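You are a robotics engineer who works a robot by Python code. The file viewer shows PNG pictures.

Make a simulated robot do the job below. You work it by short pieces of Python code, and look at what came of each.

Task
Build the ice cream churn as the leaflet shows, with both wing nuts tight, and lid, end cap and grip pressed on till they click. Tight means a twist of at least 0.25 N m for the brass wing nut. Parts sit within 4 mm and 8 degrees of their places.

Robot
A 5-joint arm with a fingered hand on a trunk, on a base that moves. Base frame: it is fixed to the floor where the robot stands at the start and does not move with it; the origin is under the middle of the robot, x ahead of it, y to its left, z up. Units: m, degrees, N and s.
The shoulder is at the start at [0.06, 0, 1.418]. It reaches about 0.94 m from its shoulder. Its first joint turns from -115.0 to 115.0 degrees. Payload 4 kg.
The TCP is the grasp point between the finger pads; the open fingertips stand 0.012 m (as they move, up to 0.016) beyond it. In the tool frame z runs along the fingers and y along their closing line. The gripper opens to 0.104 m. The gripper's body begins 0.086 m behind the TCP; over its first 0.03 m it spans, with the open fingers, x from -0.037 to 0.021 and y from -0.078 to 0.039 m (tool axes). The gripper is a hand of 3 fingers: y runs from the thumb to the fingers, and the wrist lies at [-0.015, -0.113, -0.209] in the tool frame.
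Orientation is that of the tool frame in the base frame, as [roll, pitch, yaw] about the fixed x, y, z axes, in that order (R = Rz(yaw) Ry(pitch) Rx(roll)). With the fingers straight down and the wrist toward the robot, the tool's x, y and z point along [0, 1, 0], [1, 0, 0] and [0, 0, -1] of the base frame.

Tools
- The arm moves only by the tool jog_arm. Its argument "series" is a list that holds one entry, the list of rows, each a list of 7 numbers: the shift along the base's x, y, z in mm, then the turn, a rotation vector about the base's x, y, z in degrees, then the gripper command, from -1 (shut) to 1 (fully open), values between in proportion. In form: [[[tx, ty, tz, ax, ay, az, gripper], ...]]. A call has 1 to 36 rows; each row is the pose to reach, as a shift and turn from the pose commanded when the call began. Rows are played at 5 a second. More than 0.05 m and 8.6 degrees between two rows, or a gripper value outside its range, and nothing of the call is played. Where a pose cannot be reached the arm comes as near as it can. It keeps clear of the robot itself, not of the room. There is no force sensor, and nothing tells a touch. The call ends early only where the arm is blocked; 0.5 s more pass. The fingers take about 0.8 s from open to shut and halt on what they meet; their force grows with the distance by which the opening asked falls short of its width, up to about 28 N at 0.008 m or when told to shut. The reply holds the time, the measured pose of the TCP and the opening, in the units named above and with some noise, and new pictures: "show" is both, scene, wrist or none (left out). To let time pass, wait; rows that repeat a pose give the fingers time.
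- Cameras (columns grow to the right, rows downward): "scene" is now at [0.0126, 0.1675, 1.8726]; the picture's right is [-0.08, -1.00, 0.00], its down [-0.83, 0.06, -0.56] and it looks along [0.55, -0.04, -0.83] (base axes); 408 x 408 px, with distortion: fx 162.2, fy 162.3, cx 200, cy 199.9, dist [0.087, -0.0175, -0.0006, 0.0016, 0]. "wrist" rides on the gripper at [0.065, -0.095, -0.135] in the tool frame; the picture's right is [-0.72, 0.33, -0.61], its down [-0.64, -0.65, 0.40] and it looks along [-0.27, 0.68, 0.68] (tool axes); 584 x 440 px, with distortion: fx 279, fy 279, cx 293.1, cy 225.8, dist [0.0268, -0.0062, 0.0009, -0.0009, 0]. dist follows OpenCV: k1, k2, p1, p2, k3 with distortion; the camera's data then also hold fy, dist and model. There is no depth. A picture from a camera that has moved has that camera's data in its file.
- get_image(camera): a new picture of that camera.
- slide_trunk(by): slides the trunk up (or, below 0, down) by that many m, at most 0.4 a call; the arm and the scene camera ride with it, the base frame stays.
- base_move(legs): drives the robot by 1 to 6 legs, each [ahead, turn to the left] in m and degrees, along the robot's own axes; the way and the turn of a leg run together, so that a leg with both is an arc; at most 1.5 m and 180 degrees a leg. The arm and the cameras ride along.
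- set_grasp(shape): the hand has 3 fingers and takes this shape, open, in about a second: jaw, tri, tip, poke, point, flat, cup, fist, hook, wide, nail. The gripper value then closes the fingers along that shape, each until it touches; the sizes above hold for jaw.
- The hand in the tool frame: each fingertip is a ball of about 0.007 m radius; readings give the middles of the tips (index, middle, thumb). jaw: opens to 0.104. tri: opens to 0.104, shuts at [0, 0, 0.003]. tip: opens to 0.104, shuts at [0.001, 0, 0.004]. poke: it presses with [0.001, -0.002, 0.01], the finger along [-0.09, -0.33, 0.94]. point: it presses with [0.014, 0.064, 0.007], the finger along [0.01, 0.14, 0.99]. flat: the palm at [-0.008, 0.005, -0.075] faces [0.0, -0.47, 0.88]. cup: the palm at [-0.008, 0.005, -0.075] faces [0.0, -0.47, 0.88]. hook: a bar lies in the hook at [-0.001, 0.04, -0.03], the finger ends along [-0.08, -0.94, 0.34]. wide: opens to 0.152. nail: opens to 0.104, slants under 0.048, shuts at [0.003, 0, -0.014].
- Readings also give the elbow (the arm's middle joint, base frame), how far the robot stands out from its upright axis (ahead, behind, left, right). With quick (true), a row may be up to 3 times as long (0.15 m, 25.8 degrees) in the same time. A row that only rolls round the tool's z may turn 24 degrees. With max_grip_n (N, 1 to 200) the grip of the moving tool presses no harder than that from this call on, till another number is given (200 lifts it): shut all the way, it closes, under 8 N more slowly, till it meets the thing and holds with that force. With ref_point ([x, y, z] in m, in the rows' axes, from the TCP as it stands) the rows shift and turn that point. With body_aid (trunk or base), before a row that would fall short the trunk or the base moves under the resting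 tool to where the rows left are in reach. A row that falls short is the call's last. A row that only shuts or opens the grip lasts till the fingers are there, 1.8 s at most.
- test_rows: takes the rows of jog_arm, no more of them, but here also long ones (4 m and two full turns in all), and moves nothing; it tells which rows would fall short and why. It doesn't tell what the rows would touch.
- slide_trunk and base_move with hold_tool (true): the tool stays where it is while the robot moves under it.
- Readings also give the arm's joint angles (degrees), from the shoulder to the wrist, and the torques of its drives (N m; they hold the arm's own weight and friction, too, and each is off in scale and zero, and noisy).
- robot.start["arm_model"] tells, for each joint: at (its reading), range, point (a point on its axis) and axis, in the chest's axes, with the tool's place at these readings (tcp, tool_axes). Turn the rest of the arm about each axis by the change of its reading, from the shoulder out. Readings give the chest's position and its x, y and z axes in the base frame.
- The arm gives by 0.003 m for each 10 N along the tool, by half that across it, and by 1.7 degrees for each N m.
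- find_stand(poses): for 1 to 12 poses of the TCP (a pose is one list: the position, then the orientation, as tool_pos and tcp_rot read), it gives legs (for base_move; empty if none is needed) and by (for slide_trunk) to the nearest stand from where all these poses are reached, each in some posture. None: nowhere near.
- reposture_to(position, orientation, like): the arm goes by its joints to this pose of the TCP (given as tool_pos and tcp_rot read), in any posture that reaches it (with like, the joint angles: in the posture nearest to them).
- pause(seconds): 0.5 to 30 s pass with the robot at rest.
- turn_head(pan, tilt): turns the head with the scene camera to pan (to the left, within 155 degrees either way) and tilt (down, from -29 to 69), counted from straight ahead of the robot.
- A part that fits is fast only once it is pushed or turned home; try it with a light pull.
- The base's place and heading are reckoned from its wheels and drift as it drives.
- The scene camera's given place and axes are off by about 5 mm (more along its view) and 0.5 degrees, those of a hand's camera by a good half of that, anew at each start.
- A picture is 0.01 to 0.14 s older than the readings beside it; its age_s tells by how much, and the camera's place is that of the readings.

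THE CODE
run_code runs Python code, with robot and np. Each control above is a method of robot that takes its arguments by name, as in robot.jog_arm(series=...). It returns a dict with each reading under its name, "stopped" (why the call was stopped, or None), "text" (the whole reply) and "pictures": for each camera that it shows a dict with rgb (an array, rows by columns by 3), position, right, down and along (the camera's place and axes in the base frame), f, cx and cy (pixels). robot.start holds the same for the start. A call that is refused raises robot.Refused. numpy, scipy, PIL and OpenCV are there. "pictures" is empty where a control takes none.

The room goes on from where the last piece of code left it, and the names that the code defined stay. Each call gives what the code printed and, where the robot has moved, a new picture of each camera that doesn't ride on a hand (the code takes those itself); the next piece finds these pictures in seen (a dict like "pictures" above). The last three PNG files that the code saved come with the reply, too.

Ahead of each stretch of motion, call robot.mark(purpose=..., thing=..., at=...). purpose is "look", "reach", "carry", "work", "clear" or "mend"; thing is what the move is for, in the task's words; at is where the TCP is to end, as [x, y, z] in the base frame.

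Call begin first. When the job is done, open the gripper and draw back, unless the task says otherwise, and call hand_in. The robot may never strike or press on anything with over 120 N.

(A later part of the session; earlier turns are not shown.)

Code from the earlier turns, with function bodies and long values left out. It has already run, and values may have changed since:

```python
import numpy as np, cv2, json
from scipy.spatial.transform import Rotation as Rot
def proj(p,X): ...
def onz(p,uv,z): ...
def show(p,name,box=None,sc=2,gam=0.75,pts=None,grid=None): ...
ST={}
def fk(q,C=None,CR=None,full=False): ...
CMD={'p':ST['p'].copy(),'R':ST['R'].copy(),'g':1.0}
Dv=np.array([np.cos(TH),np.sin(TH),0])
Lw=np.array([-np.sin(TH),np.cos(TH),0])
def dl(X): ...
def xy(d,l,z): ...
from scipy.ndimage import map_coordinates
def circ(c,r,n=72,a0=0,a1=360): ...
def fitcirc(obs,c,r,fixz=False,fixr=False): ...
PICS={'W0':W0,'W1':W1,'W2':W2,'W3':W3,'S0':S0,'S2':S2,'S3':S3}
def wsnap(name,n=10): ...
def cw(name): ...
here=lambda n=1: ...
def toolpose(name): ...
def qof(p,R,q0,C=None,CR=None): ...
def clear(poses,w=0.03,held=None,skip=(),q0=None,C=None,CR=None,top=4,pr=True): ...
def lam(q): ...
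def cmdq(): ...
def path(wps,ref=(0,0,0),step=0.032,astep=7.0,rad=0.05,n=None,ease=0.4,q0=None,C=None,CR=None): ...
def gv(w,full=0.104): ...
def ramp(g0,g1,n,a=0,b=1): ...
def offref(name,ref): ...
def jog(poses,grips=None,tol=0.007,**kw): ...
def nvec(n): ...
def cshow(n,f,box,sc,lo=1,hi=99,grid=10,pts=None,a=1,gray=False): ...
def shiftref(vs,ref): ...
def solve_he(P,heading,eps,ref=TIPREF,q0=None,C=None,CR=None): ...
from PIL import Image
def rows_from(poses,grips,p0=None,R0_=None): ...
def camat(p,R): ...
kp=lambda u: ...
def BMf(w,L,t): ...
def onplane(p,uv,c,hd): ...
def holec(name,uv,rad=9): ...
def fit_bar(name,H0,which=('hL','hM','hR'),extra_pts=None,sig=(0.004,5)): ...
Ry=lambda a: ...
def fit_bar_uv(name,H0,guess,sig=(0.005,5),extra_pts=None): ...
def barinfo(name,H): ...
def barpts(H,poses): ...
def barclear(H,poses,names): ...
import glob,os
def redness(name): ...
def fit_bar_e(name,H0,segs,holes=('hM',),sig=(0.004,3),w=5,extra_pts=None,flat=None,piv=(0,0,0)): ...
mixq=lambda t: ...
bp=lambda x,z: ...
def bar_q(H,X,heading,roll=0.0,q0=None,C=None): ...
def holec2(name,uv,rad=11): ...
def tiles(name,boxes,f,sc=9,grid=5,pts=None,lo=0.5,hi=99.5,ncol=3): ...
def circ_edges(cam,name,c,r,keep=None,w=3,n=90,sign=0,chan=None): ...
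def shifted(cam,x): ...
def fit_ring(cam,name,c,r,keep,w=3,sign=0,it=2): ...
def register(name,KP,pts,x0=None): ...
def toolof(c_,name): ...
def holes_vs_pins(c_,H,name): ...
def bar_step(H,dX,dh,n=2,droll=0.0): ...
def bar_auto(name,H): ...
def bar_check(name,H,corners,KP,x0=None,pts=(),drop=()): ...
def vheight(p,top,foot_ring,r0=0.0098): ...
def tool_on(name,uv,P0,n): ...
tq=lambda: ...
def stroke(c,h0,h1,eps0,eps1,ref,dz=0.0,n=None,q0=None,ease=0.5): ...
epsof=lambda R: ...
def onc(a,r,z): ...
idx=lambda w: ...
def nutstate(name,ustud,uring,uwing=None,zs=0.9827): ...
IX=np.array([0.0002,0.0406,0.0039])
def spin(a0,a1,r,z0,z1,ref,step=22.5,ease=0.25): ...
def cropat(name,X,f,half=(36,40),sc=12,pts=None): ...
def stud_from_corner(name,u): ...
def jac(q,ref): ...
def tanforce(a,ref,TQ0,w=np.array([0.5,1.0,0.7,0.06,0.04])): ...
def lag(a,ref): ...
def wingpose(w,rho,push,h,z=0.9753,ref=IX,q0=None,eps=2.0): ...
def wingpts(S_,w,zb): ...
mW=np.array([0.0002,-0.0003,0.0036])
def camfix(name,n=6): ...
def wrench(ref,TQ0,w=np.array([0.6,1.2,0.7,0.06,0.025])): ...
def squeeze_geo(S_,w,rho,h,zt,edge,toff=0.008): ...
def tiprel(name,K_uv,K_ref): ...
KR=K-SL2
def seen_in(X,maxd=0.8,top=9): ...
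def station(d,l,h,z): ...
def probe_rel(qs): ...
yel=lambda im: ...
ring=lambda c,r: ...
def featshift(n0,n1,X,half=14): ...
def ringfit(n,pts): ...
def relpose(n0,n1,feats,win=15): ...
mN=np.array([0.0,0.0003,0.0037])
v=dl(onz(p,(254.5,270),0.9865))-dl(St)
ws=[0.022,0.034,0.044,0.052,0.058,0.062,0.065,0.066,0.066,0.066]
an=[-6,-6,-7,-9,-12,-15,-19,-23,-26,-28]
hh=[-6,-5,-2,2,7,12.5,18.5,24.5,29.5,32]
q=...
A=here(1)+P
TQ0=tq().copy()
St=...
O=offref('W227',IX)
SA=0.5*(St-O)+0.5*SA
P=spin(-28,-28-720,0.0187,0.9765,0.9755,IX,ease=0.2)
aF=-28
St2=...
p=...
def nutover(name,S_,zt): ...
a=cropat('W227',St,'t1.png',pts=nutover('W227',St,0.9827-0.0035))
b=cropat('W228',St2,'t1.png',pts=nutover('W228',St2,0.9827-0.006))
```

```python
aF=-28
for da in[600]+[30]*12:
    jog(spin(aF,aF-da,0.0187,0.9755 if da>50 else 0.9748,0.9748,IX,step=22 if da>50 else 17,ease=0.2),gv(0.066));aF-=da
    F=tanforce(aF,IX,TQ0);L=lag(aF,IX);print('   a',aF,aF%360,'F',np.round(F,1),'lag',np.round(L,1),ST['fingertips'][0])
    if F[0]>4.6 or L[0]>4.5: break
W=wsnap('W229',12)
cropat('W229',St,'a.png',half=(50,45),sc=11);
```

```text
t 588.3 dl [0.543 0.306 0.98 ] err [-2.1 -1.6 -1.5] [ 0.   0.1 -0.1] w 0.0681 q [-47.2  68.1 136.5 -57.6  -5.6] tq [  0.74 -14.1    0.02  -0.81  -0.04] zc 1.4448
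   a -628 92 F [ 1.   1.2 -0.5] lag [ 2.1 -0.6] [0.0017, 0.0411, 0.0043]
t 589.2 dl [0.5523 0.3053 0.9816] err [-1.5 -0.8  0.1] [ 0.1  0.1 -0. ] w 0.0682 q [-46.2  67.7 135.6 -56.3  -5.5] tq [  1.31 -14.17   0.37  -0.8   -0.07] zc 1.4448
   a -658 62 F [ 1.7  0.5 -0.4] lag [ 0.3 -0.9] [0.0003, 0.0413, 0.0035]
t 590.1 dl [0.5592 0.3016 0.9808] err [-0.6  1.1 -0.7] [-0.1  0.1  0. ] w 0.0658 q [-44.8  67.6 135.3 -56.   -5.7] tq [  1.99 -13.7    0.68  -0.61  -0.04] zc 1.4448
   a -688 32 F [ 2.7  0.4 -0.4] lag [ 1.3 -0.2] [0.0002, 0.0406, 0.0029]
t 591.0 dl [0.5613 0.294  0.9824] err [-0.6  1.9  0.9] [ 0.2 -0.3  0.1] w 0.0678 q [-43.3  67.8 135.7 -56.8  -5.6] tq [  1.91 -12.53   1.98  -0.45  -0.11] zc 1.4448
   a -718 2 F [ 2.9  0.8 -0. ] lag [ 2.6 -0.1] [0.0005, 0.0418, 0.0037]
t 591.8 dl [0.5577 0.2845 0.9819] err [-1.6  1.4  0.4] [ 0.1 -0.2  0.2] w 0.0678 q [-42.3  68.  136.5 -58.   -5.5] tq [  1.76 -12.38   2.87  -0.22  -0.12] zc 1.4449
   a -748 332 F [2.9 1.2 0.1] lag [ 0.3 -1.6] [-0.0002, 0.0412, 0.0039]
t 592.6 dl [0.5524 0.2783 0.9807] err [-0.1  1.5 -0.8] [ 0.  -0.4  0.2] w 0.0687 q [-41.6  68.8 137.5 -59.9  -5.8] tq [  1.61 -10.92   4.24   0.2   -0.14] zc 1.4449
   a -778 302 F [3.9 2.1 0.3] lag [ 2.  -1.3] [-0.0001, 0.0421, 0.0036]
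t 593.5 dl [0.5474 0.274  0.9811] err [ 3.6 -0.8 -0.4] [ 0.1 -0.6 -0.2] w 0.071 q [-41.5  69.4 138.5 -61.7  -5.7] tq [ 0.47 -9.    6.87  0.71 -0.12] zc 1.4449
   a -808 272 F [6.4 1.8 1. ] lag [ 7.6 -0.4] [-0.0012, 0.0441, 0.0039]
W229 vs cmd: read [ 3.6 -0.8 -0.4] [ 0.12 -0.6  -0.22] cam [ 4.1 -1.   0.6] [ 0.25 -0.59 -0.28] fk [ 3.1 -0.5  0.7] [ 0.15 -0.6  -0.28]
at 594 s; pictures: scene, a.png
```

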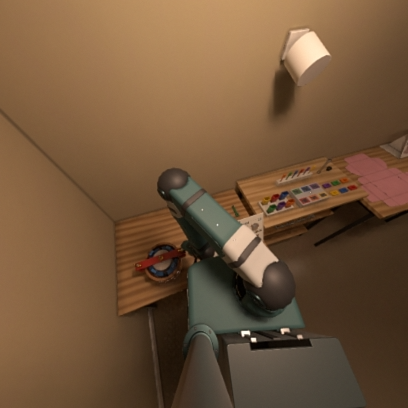

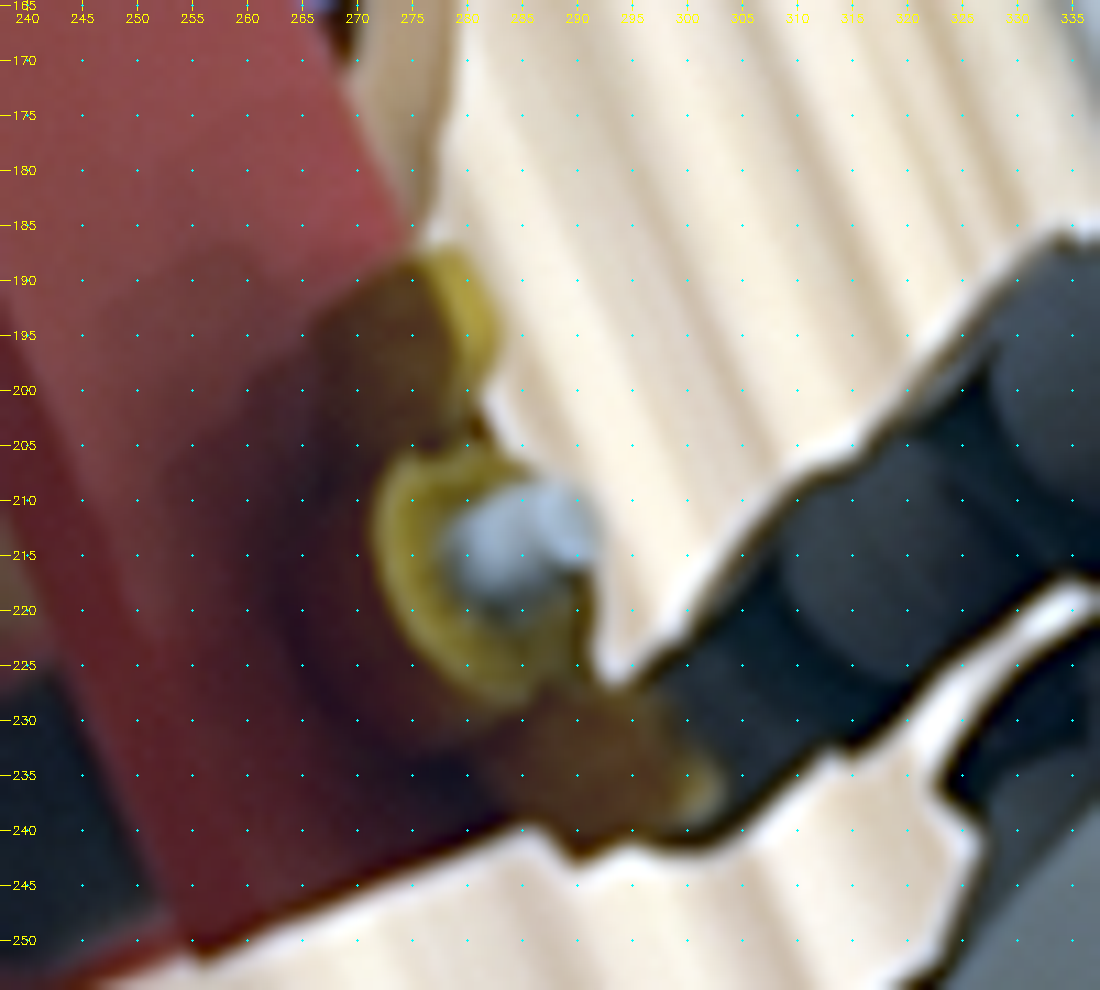

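```python
St3,zt3=nutstate('W229',(288.7,212),[(271.5,212),(273,207.5),(284.5,206.7),(291.3,222),(272.6,219.5),(276.5,225.3),(282,228.6)],(279.8,192.5))
p=cw('W229');print('corner',dl(onz(p,(255.3,252.7),0.9567)),'collar',featshift('W228','W229',xy(0.5748,0.4328,0.9707),18),featshift('W228','W229',xy(0.5572,0.2956,0.9627),10))
for n in('W217','W227','W228','W229'):
    p=cw(n);G=np.log(PICS[n]['rgb'][...,1].astype(float)+5);E=[]
    for l_ in np.arange(0.345,0.55,0.01):
        s=np.arange(0.585,0.603,0.0001);U=proj(p,np.array([xy(d_,l_,0.9627) for d_ in s]))
        if U.min()<3: continue
        g=np.gradient(map_coordinates(G,U[:,::-1].T,order=3,prefilter=False));E.append((l_,s[np.argmax(g)],g.max()))
    E=np.array(E);E=E[E[:,2]>0.01];k=np.polyfit(E[:,0]-0.433,E[:,1],1);print(n,'far edge heading %.2f d at shaft %.4f'%(90-np.degrees(np.arctan(k[0])),k[1]),len(E),np.std(E[:,1]-np.polyval(k,E[:,0]-0.433)).round(5))
show(PICS['W229'],'w.png',sc=2,gam=0.7)
```

```text
stud [0.577  0.3124 0.9827] protrudes 8.6 mm r 9.5 res 1.05 | index r 19.1 at -62 z 0.9758 | wing 86 (r 16.0)
corner [0.555  0.2954 0.9567] collar (np.float64(0.25), np.float64(0.0), 0.989) (np.float64(-1.75), np.float64(-1.0), 0.99)
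W217 far edge heading 91.78 d at shaft 0.5953 19 0.00297
W227 far edge heading 91.68 d at shaft 0.5943 16 0.00354
W228 far edge heading 90.83 d at shaft 0.5942 16 0.00285
W229 far edge heading 91.52 d at shaft 0.5954 13 0.00341
at 594 s; pictures: w.png
```

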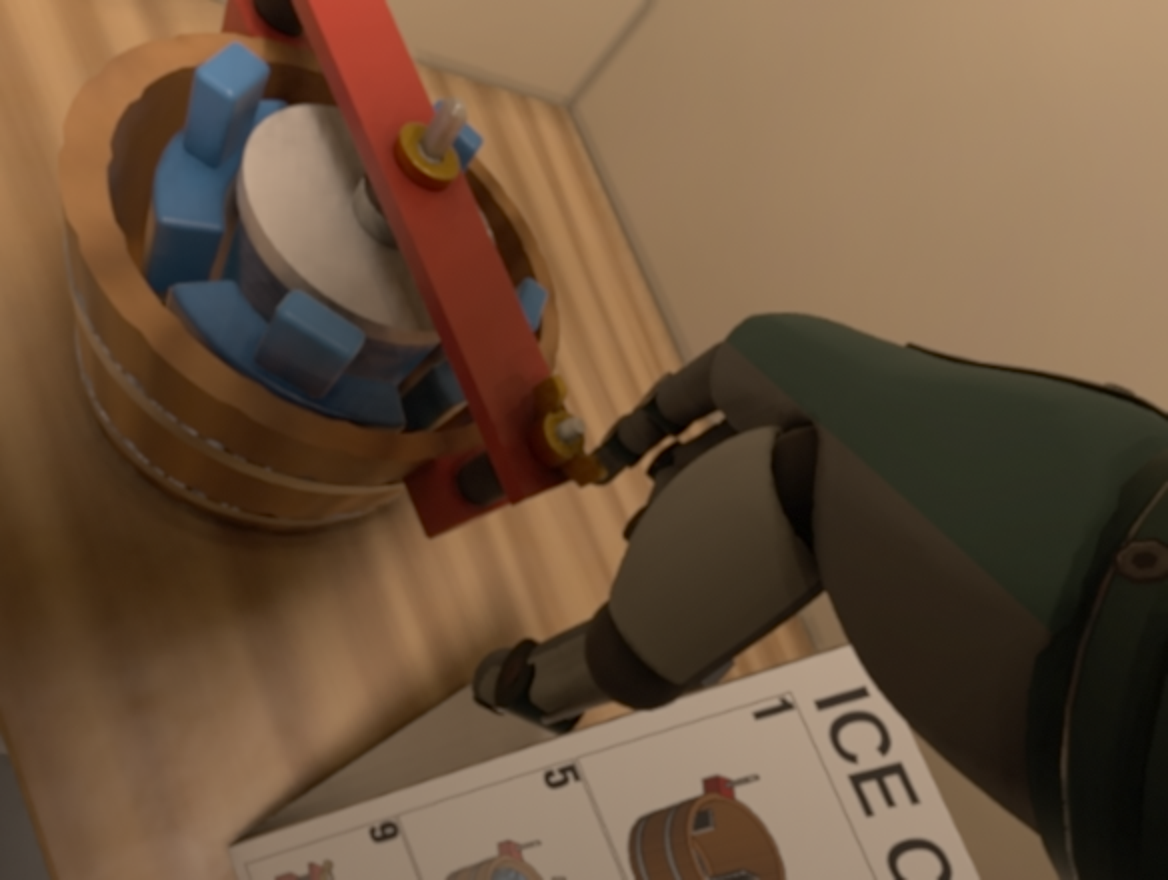

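```python
hS=90.0;SR=xy(0.5757,0.3126,0.9627);wN=86;hq=-8
Tm,Ix,t_=squeeze_geo(SR,wN,0.0168,hq,0.012,0.0243);eps=np.degrees(np.arctan((0.012+0.004)/t_));Ix[2]=Tm[2]-t_*np.tan(np.radians(eps));M=(Tm+Ix)/2
print((dl(Tm)-dl(SR))*1e3,(dl(Ix)-dl(SR))*1e3,np.linalg.norm(Tm-Ix),eps)
M=M+0.001*nvec(hq)
qs=solve_he(M,hq,eps,mW,q0=[-43,63,118,-8,35]);print(qs,solve_he.e,lam(qs),np.degrees(np.arcsin(fk(qs)[1][2,0])))
clear([fk(qs)],0.036,q0=qs,skip=('studR','bridge'))
q0=cmdq();P=spin(aF,aF+42,0.0195,0.9748,0.976,IX,step=24,ease=0);P=P[:]
q1=qof(*P[-1],q0);c=P[-1][0]+P[-1][1]@mW
P+=path([c+[0,0,0.030],(M+[0,0,0.040],lam(qs)+6,qs[4]-12),(M+[0,0,0.026],lam(qs),qs[4])],ref=mW,rad=0.016,ease=0.4,astep=7.5,step=0.02,q0=q1)
G=[gv(0.066)]*5+ramp(gv(0.066),gv(0.036),len(P)-5,0.1,0.8);print(len(P));clear(P[3:],0.05,skip=('bridge',))
for (p_,R_),g_ in zip(P,G): w_=(g_+1)*0.052;print([(dl(p_+R_@[0,s*(w_/2+0.007),0.0036]-SR)*1e3).round().tolist() for s in(1,-1)])
```

```text
[-6.8086 17.3171 12.    ] [24.3    12.9451 -4.    ] 0.03525421760975199 26.99073457328706
[-42.3926  64.0261 121.7154 -18.5112  40.7321] 1.570494350917575e-13 12.769645440449011 8.253491767547617
clear: [('spacerR', 28, 0, [0.001, 0.031, -0.01]), ('pack2', 41, 0, [0.001, 0.031, -0.01]), ('bucket', 49, 0, [0.001, 0.031, -0.01]), ('lid', 52, 0, [0.001, 0.031, -0.01])]
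11
clear: [('studR', 30, 0, [0.001, 0.037, -0.01]), ('spacerR', 33, 7, [0.001, 0.037, -0.01]), ('lid', 55, 7, [0.001, 0.037, -0.01]), ('pack2', 56, 7, [0.001, 0.037, -0.01])]
[[9.0, -17.0, 13.0], [-59.0, -59.0, 19.0]]
[[15.0, -13.0, 14.0], [-53.0, -55.0, 19.0]]
[[15.0, -13.0, 26.0], [-53.0, -55.0, 32.0]]
[[17.0, -11.0, 41.0], [-52.0, -51.0, 48.0]]
[[24.0, -5.0, 41.0], [-48.0, -38.0, 51.0]]
[[30.0, 1.0, 38.0], [-42.0, -24.0, 52.0]]
[[33.0, 7.0, 36.0], [-33.0, -9.0, 53.0]]
[[36.0, 13.0, 34.0], [-23.0, 5.0, 54.0]]
[[35.0, 15.0, 31.0], [-16.0, 13.0, 51.0]]
[[33.0, 13.0, 24.0], [-13.0, 16.0, 45.0]]
[[32.0, 12.0, 18.0], [-12.0, 18.0, 41.0]]
at 594 s; pictures: none, as the robot has not moved
```

```python
robot.mark(purpose='reach',thing='brass wing nut',at=[float(v) for v in fk(qs)[0]])
jog(P,G);print(ST['fingertips'])
W=wsnap('W230',12)
cropat('W230',SR,'a.png',half=(65,60),sc=9,pts=proj(cw('W230'),SR+[0,0,0.02]));
```

```text
t 596.5 dl [0.586  0.3261 0.9963] err [-1.2 -0.1  0.6] [-0.  -0.1 -0.2] w 0.0351 q [-42.4  59.4 124.7 -16.8  40.9] tq [  0.95 -14.86  -0.77  -0.38  -0.11] zc 1.4452
[[-0.0001, 0.0234, 0.0037], [-0.0086, -0.0041, -0.0474], [0.0008, -0.0252, 0.0025]]
W230 vs cmd: read [-1.2 -0.1  0.6] [-0.   -0.11 -0.18] cam [ 0.3 -1.2 -0.4] [-0.01 -0.08 -0.13] fk [-1.1 -0.7  0.4] [ 0.03  0.03 -0.15]
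at 597 s; pictures: scene, a.png
```

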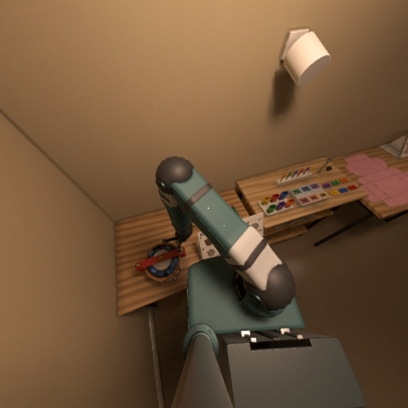

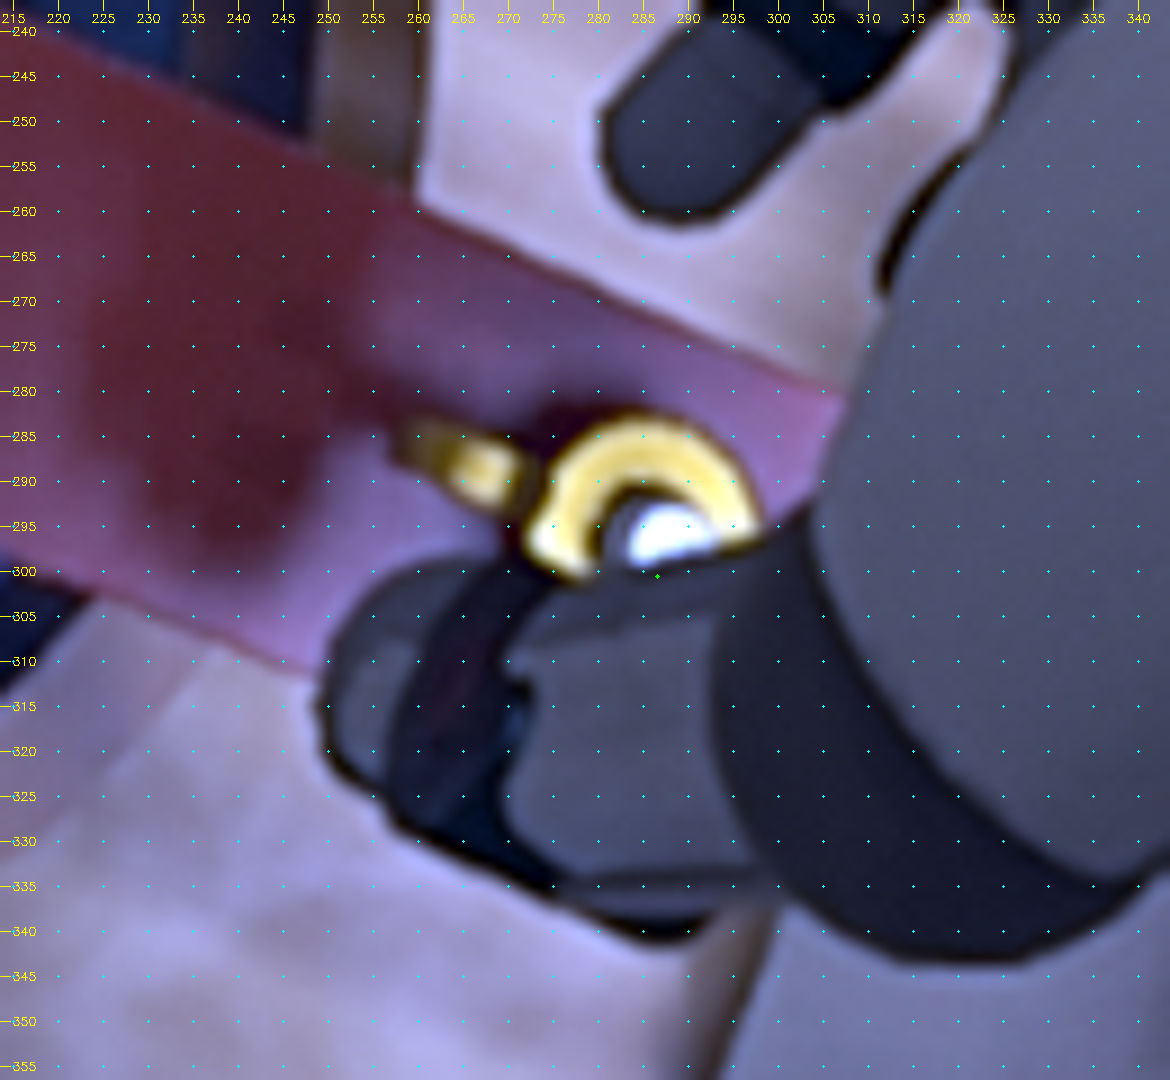

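```python
p=cw('W230');tp,tR=toolpose('W230')
c_,r_,e_=fitcirc([(p,np.array([(272.2,296),(274.3,289),(279,284.3),(285,282.8),(291,284.6),(296,289.5),(298,295)]))],SR+[0,0,0.0113],0.0093,fixz=True);print(dl(c_),r_,e_)
SR2=np.r_[c_[:2],0.9627];print('edges',[((dl(onz(p,u,0.9627))-dl(SR2))*1e3).round(1) for u in((260.5,260),(305,279.7),(224,302.3),(248,311.8))])
v=dl(onz(p,(266.7,289),0.9812))-dl(SR2);print('wing',np.degrees(np.arctan2(v[1],v[0])),np.hypot(*v[:2]))
TT=[(dl(tp+tR@t)-dl(SR2))*1e3 for t in(PICS['W230']['tips'][0],PICS['W230']['tips'][2])];print([t.round(1) for t in TT],'mid',((TT[0]+TT[1])/2).round(1),'want',((dl(M)-dl(SR))*1e3).round(1))
```

```text
[0.5779 0.3121 0.974 ] 0.009492889932709287 0.17730115482809625
edges [array([17.2, 25.1,  0. ]), array([ 17.9, -13. ,   0. ]), array([-20. ,  36.2,   0. ]), array([-19.7,  17.8,   0. ])]
wing 91.94806599853773 0.01600424505822377
[array([28.9, 11.2, 18.8]), array([-13.3,  17.9,  42. ])] mid [ 7.8 14.5 30.4] want [ 9.7 15.   4. ]
at 597 s; pictures: none, as the robot has not moved
```

```python
dx=0.0008*Dv+0.0004*Lw
jog(shiftref([dx*0.6+[0,0,-0.005],dx+[0,0,-0.014],dx+[0,0,-0.022],dx+[0,0,-0.0258]],mW),gv(0.036));print(ST['fingertips']);TQ0=tq().copy()
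W=wsnap('W231',12)
cropat('W231',SR,'a.png',half=(60,55),sc=9,pts=proj(cw('W231'),SR2+[0,0,0.02]));
```

```text
t 597.7 dl [0.5879 0.3266 0.9692] err [-0.1 -0.3 -0.7] [-0.  -0.1 -0.1] w 0.0363 q [-42.4  64.  121.7 -18.4  40.9] tq [  0.23 -14.41  -0.64  -0.38  -0.06] zc 1.4452
[[0.0006, 0.0249, 0.0038], [-0.0086, -0.0041, -0.0474], [-0.0003, -0.0259, 0.0036]]
W231 vs cmd: read [-0.1 -0.3 -0.7] [-0.02 -0.11 -0.08] cam [-0.5 -1.   0.2] [ 0.   -0.08  0.01] fk [-1.7 -0.8  0.6] [ 0.01  0.02 -0.15]
at 598 s; pictures: scene, a.png
```

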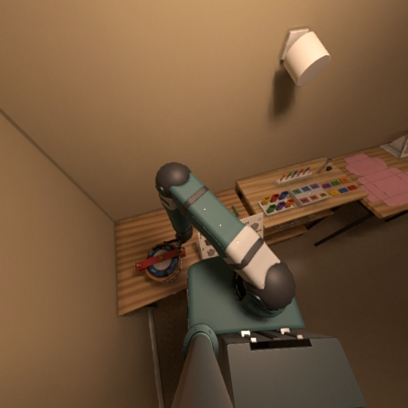

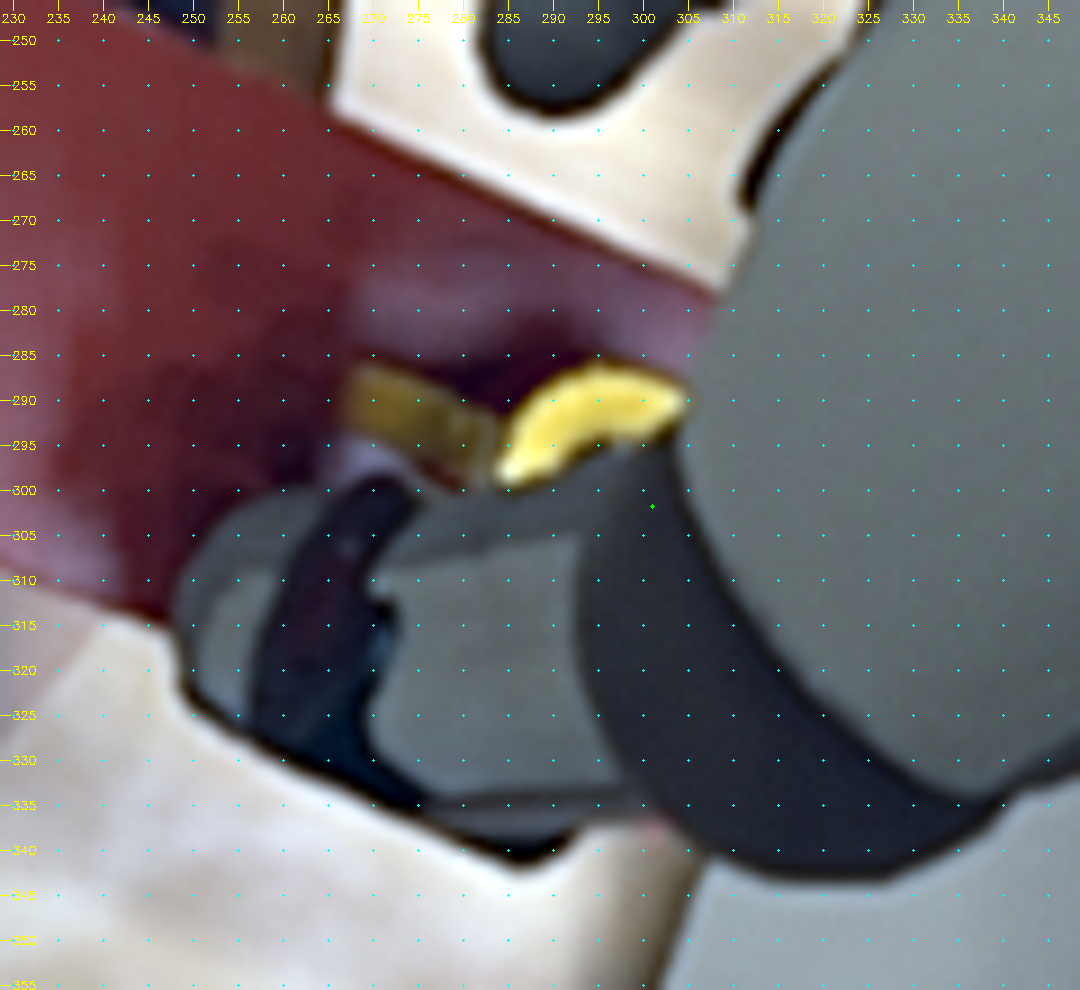

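```python
p=cw('W231');tp,tR=toolpose('W231')
c_,r_,e_=fitcirc([(p,np.array([(283.5,298),(285.5,292.5),(290,287.7),(295.5,285.7),(300,286.3),(304,288.2)]))],SR2+[0,0,0.0113],0.0094,fixz=True,fixr=True);print(dl(c_),r_,e_)
SR3=np.r_[c_[:2],0.9627];print('edges',[((dl(onz(p,u,0.9627))-dl(SR3))*1e3).round(1) for u in((266,258.3),(308.5,277.7),(229,309.3),(247,315.7))])
TT=[(dl(tp+tR@t)-dl(SR3))*1e3 for t in(PICS['W231']['tips'][0],PICS['W231']['tips'][2])];print([t.round(1) for t in TT],'mid',((TT[0]+TT[1])/2).round(1))
T=[]
for w_ in(86,92):
    cshow('W231','t1.png',(255,272,315,315),14,lo=0.3,hi=97,grid=5,pts=proj(p,wingpts(SR3,w_,0.9627)));T.append(np.array(Image.open('t1.png')))
os.remove('t1.png');Image.fromarray(np.hstack(T)).save('a.png')
p=cw('W196');tp,tR=toolpose('W196');tiprel('W196',(275.5,265.7),KR);
```

```text
[0.5775 0.3115 0.974 ] 0.0094 0.3041104779955523
edges [array([17.3, 27.2,  0. ]), array([17.7, -5.1,  0. ]), array([-20.6,  35.1,   0. ]), array([-20. ,  23.2,   0. ])]
[array([30.7, 12.8, -7.1]), array([-14.3,  18.1,  15.9])] mid [ 8.2 15.4  4.4]
stud [0.5748 0.5527 0.9627] index [30.2, 8.6, -8.7] thumb [-9.6, 18.2, 17.3]
at 598 s; pictures: a.png
```

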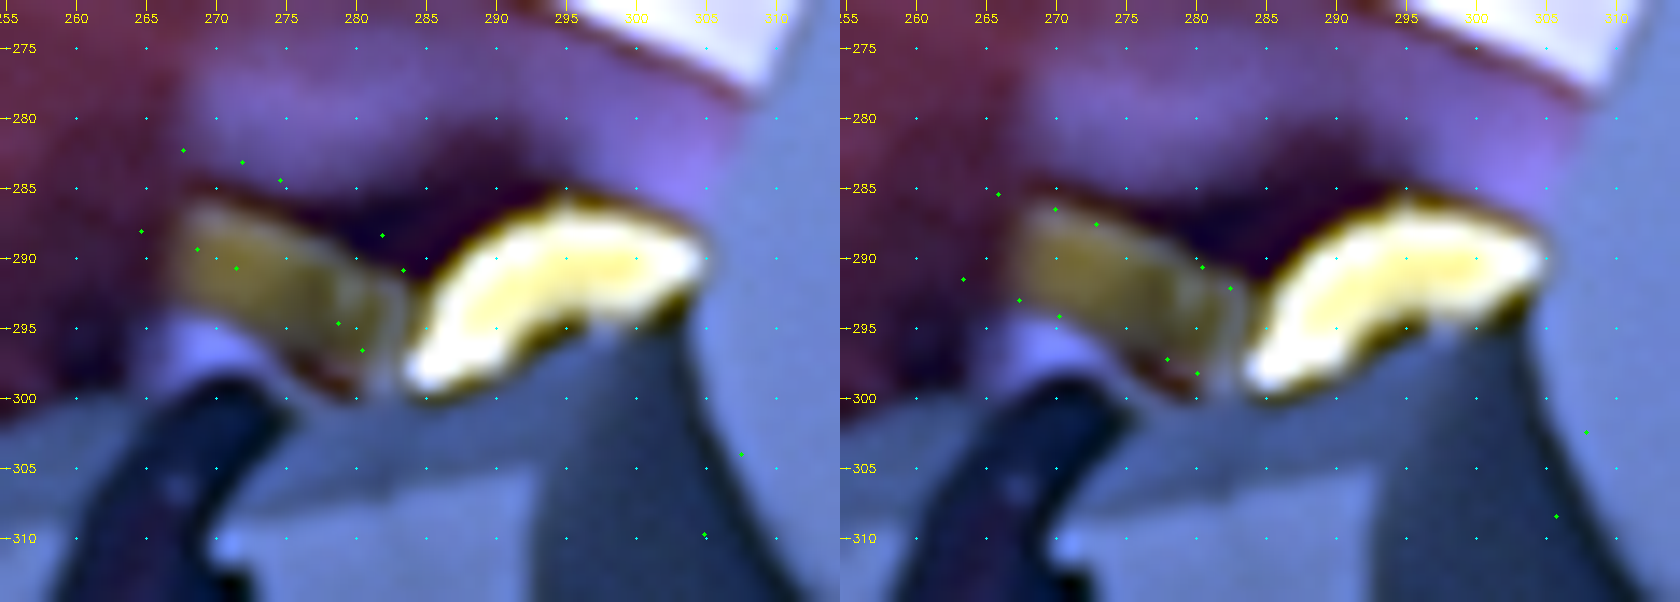

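```python
robot.mark(purpose='work',thing='brass wing nut',at=[float(v) for v in CMD['p']])
for n,f in(('W232',14),('W233',200)):
    jog(here(1),-1.0,max_grip_n=f);print(ST['fingertips']);wrench(mW,TQ0)
    W=wsnap(n,4)
jog(here(3),[-1.0,gv(0.036),gv(0.036)]);print(ST['fingertips']);wrench(mW,TQ0)
W=wsnap('W234',12)
T=[]
for n in('W231','W232','W233','W234'): cshow(n,'t1.png',(245,245,325,325),9,lo=0.3,hi=97,grid=5);T.append(np.array(Image.open('t1.png')))
os.remove('t1.png');Image.fromarray(np.vstack([np.hstack(T[:2]),np.hstack(T[2:])])).save('a.png')
```

```text
t 600.4 dl [0.5874 0.3254 0.9702] err [-0.9 -1.3  0.3] [ 0.1 -0.2 -0.2] w 0.0049 q [-42.3  63.9 121.9 -18.6  40.8] tq [ -0.52 -13.41  -1.02  -0.36  -0.06] zc 1.4452
[[0.0033, -0.0021, 0.0005], [-0.0086, -0.0035, -0.0551], [-0.0013, -0.0146, 0.0021]]
   F [-0.6  1.5 -1.3] twist -0.024 (roll only 0.000)
W232 vs cmd: read [-0.9 -1.3  0.3] [ 0.07 -0.16 -0.18] cam [-1.  -0.3  0.8] [ 0.02 -0.17 -0.08] fk [-2.2 -1.7  1.3] [ 0.03 -0.09 -0.15]
t 601.1 dl [0.5883 0.3245 0.9699] err [-0.3 -2.4 -0. ] [ 0.1 -0.4 -0.3] w 0.0001 q [-42.1  63.9 121.9 -18.8  40.7] tq [  1.09 -13.44   0.09  -0.12  -0.21] zc 1.4452
[[0.0026, -0.0057, 0.0009], [-0.0091, -0.0032, -0.0584], [0.0, -0.0154, 0.0017]]
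   F [ 0.1 -2.3 -0.6] twist -0.072 (roll only -0.154)
W233 vs cmd: read [-0.3 -2.4 -0. ] [ 0.07 -0.38 -0.31] cam [ 0.8 -2.4  0.9] [ 0.02 -0.42 -0.14] fk [-1.  -2.5  1.4] [ 0.03 -0.29 -0.25]
t 603.0 dl [0.5868 0.3255 0.9689] err [-1.5 -1.1 -1. ] [ 0.  -0.  -0.1] w 0.0387 q [-42.4  64.1 121.7 -18.5  40.9] tq [  0.53 -14.93  -0.77  -0.33  -0.08] zc 1.4452
[[-0.0011, 0.0254, 0.0044], [-0.0088, -0.0037, -0.0482], [0.0, -0.0261, 0.0031]]
   F [ 0.1 -0.7  0.5] twist -0.003 (roll only -0.021)
W234 vs cmd: read [-1.5 -1.1 -1. ] [ 0.02 -0.02 -0.06] cam [-0.2 -1.4 -0.7] [-0.03 -0.04 -0.09] fk [-2.2 -0.8  0. ] [ 0.01  0.02 -0.15]
at 603 s; pictures: scene, a.png
```

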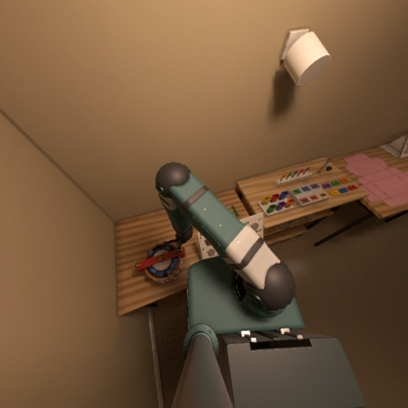

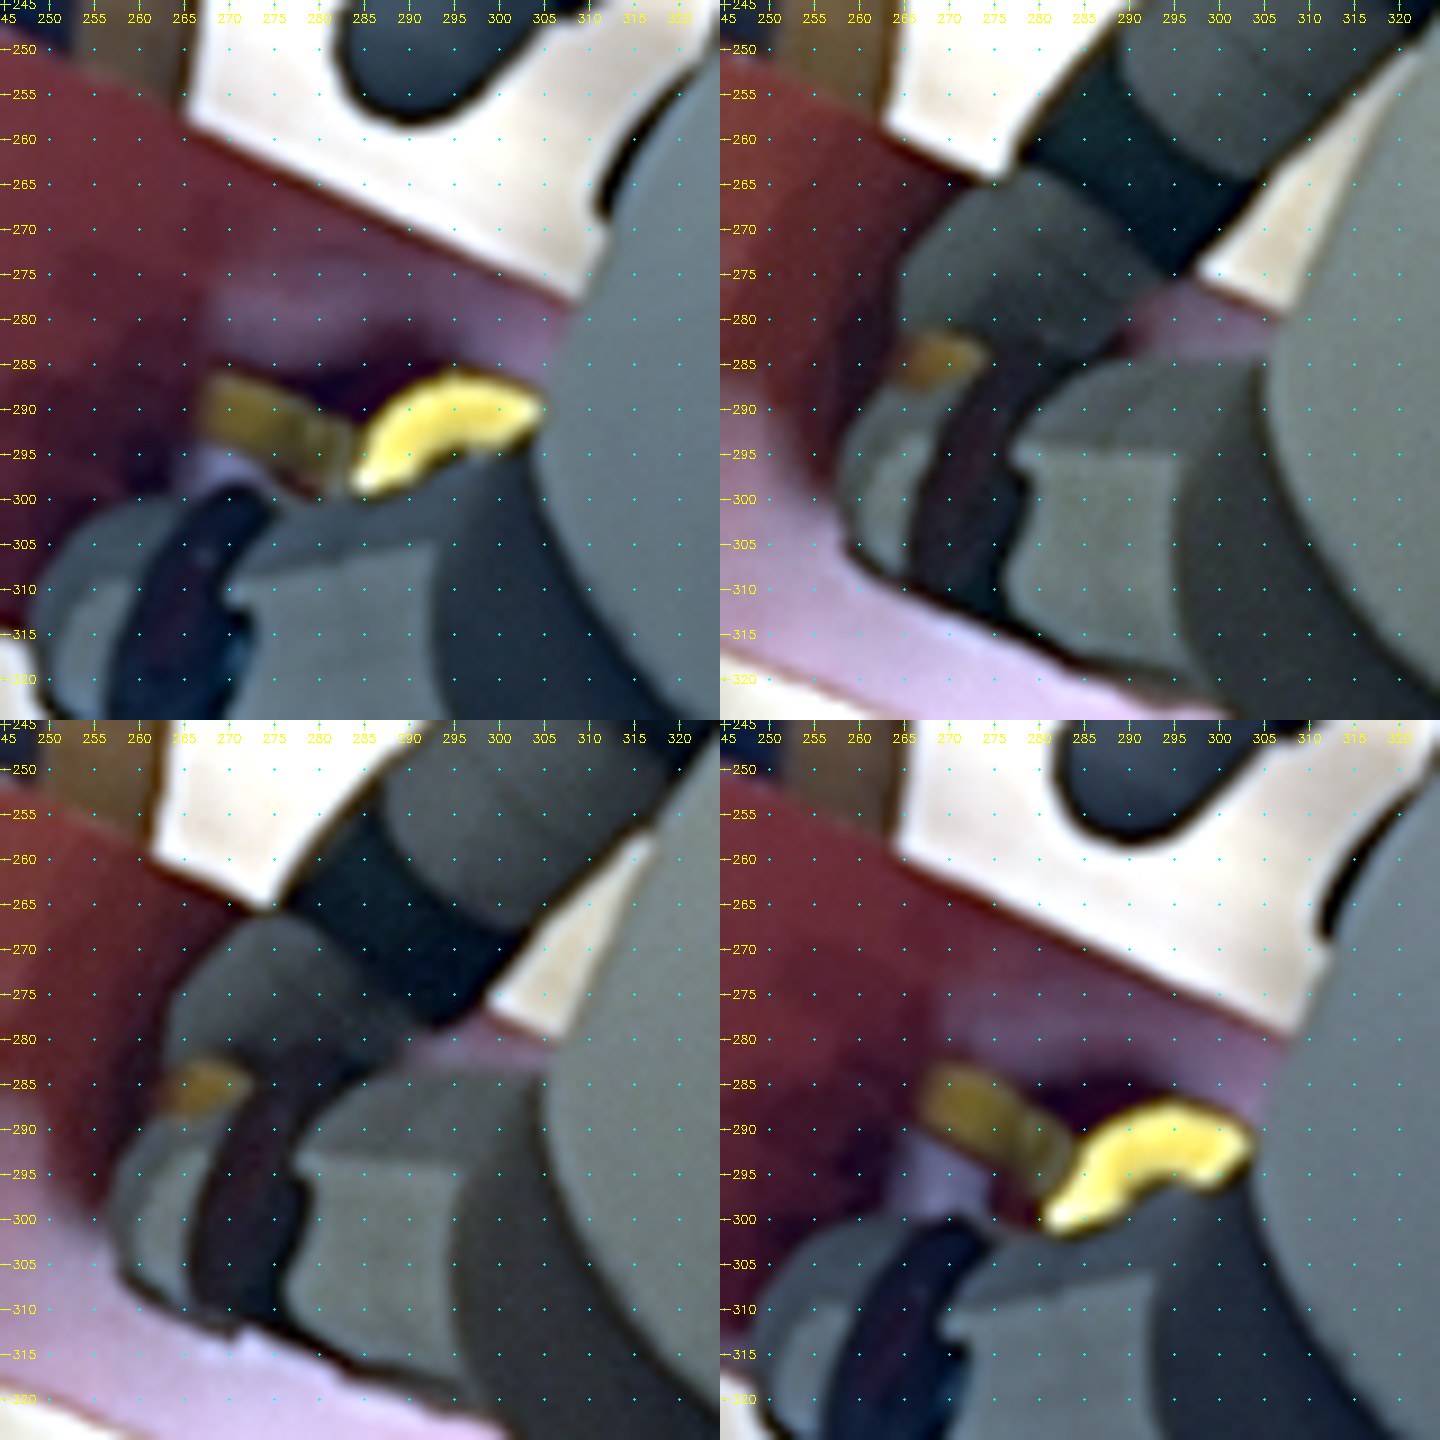

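```python
def relstate(n,hub,edges):
    p=cw(n);tp,tR=toolpose(n)
    c_,r_,e_=fitcirc([(p,np.array(hub,float))],SR2+[0,0,0.0113],0.0094,fixz=True,fixr=True);S_=np.r_[c_[:2],0.9627]
    TT=[(dl(tp+tR@t)-dl(S_))*1e3 for t in(PICS[n]['tips'][0],PICS[n]['tips'][2])]
    print(n,dl(S_).round(4),round(e_,2),'edges',[((dl(onz(p,u,0.9627))-dl(S_))*1e3).round(1)[:2] for u in edges],'index',TT[0].round(1),'thumb',TT[1].round(1),'mid',((TT[0]+TT[1])/2).round(1));return S_,(TT[0]+TT[1])/2
S4,m4=relstate('W234',[(280.5,300),(283.3,294),(288,289),(293.5,287),(298,287.3),(302,289.3)],[(264.5,260.3),(308,280)])
T=[]
for w_ in(80,85):
    cshow('W234','t1.png',(255,272,315,315),14,lo=0.3,hi=97,grid=5,pts=proj(cw('W234'),wingpts(S4,w_,0.9627)));T.append(np.array(Image.open('t1.png')))
os.remove('t1.png');Image.fromarray(np.hstack(T)).save('a.png')
T=[]
for n in('W194','W195','W196','W197','W198'): cshow(n,'t1.png',(245,235,325,325),7,lo=0.3,hi=97,grid=5);T.append(np.array(Image.open('t1.png')));print(n,PICS[n]['tips'][[0,2]].tolist())
os.remove('t1.png');Image.fromarray(np.vstack([np.hstack(T[:3]),np.hstack(T[3:]+[T[0]*0])])).save('b.png')
```

```text
W234 [0.5767 0.3125 0.9627] 0.13 edges [array([17. , 26.4]), array([17.3, -6.4])] index [31.8  9.8 -9. ] thumb [-12.9  17.   15.6] mid [ 9.5 13.4  3.3]
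W194 [[-0.0005, 0.0239, 0.0042], [-0.0004, -0.0247, 0.0035]]
W195 [[0.0008, 0.0112, 0.0043], [-0.0002, -0.0162, 0.0033]]
W196 [[0.0005, 0.0239, 0.0044], [-0.0001, -0.0246, 0.0028]]
W197 [[0.001, 0.0108, 0.0038], [0.0008, -0.0148, 0.0019]]
W198 [[-0.0003, 0.0253, 0.0028], [-0.0005, -0.0245, 0.0031]]
at 603 s; pictures: a.png, b.png
```

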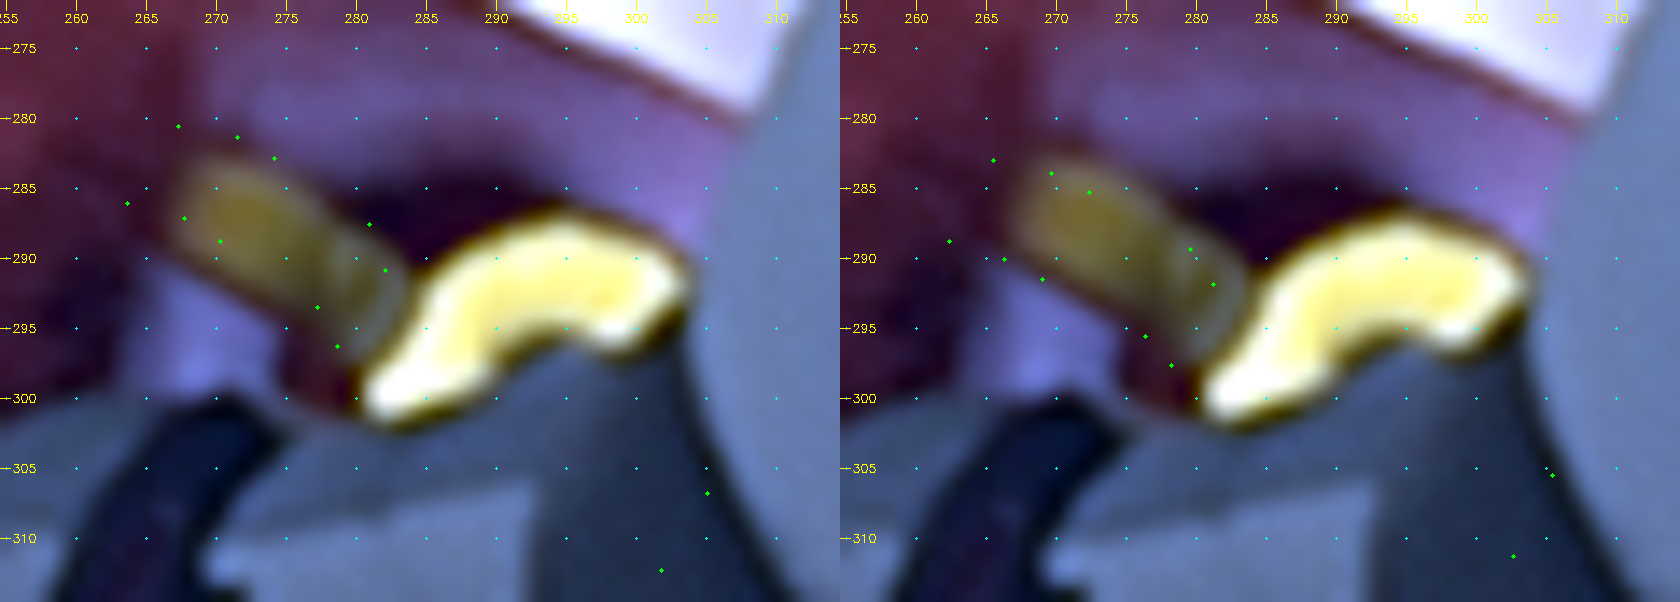

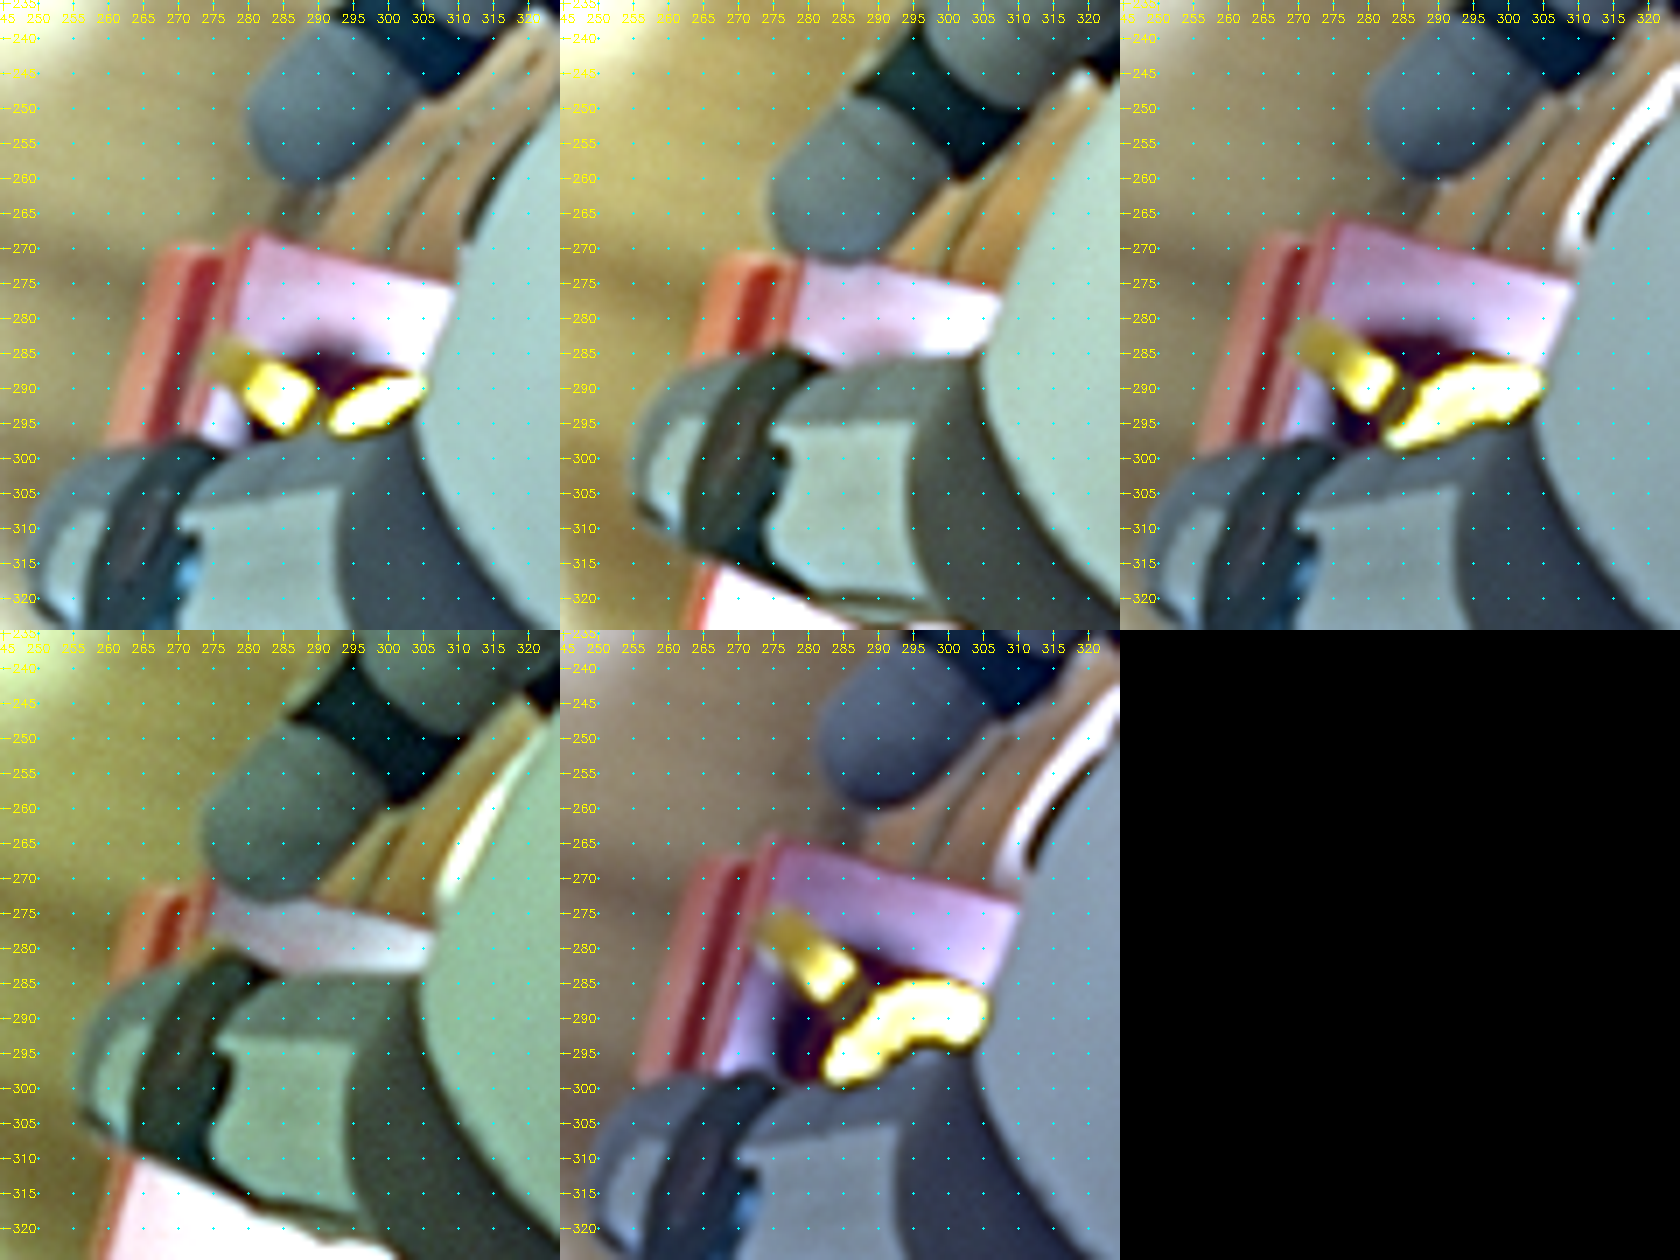

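```python
c=CMD['p']+CMD['R']@mW+xy(0.0003,0.0005,-0.0033)
q1=solve_he(c+[0,0,0.0012],-9,30.5,mW,q0=cmdq());q2=solve_he(c,-10,33,mW,q0=q1);print(q2);clear([fk(q2)],0.036,skip=('studR','bridge'))
jog([fk(q1),fk(q2),fk(q2)],gv(0.036));print(ST['fingertips']);TQ0=tq().copy()
W=wsnap('W235',12)
cshow('W235','a.png',(245,235,325,325),11,lo=0.3,hi=97,grid=5)
```

```text
[-42.5332  64.5569 115.8109  -5.5183  40.2138]
clear: [('spacerR', 25, 0, [-0.011, 0.016, -0.036]), ('pack2', 37, 0, [0.001, 0.031, -0.01]), ('bucket', 42, 0, [0.001, 0.031, -0.01]), ('lugs', 49, 0, [0.001, 0.031, -0.01])]
t 603.9 dl [0.5885 0.3276 0.9663] err [-0.1 -0.1 -0.1] [ 0.  -0.1 -0.3] w 0.0386 q [-42.5  64.4 116.2  -6.   40.4] tq [ -0.2  -14.77  -1.26  -0.28  -0.05] zc 1.4452
[[-0.0011, 0.0254, 0.0044], [-0.0088, -0.0037, -0.0482], [0.0, -0.0261, 0.0031]]
W235 vs cmd: read [-0.1 -0.1 -0.1] [ 0.04 -0.09 -0.34] cam [ 0.2 -0.8  0.4] [-0.12 -0.29 -0.05] fk [-0.5 -0.4  0.8] [ 0.08 -0.24 -0.22]
at 604 s; pictures: scene, a.png
```

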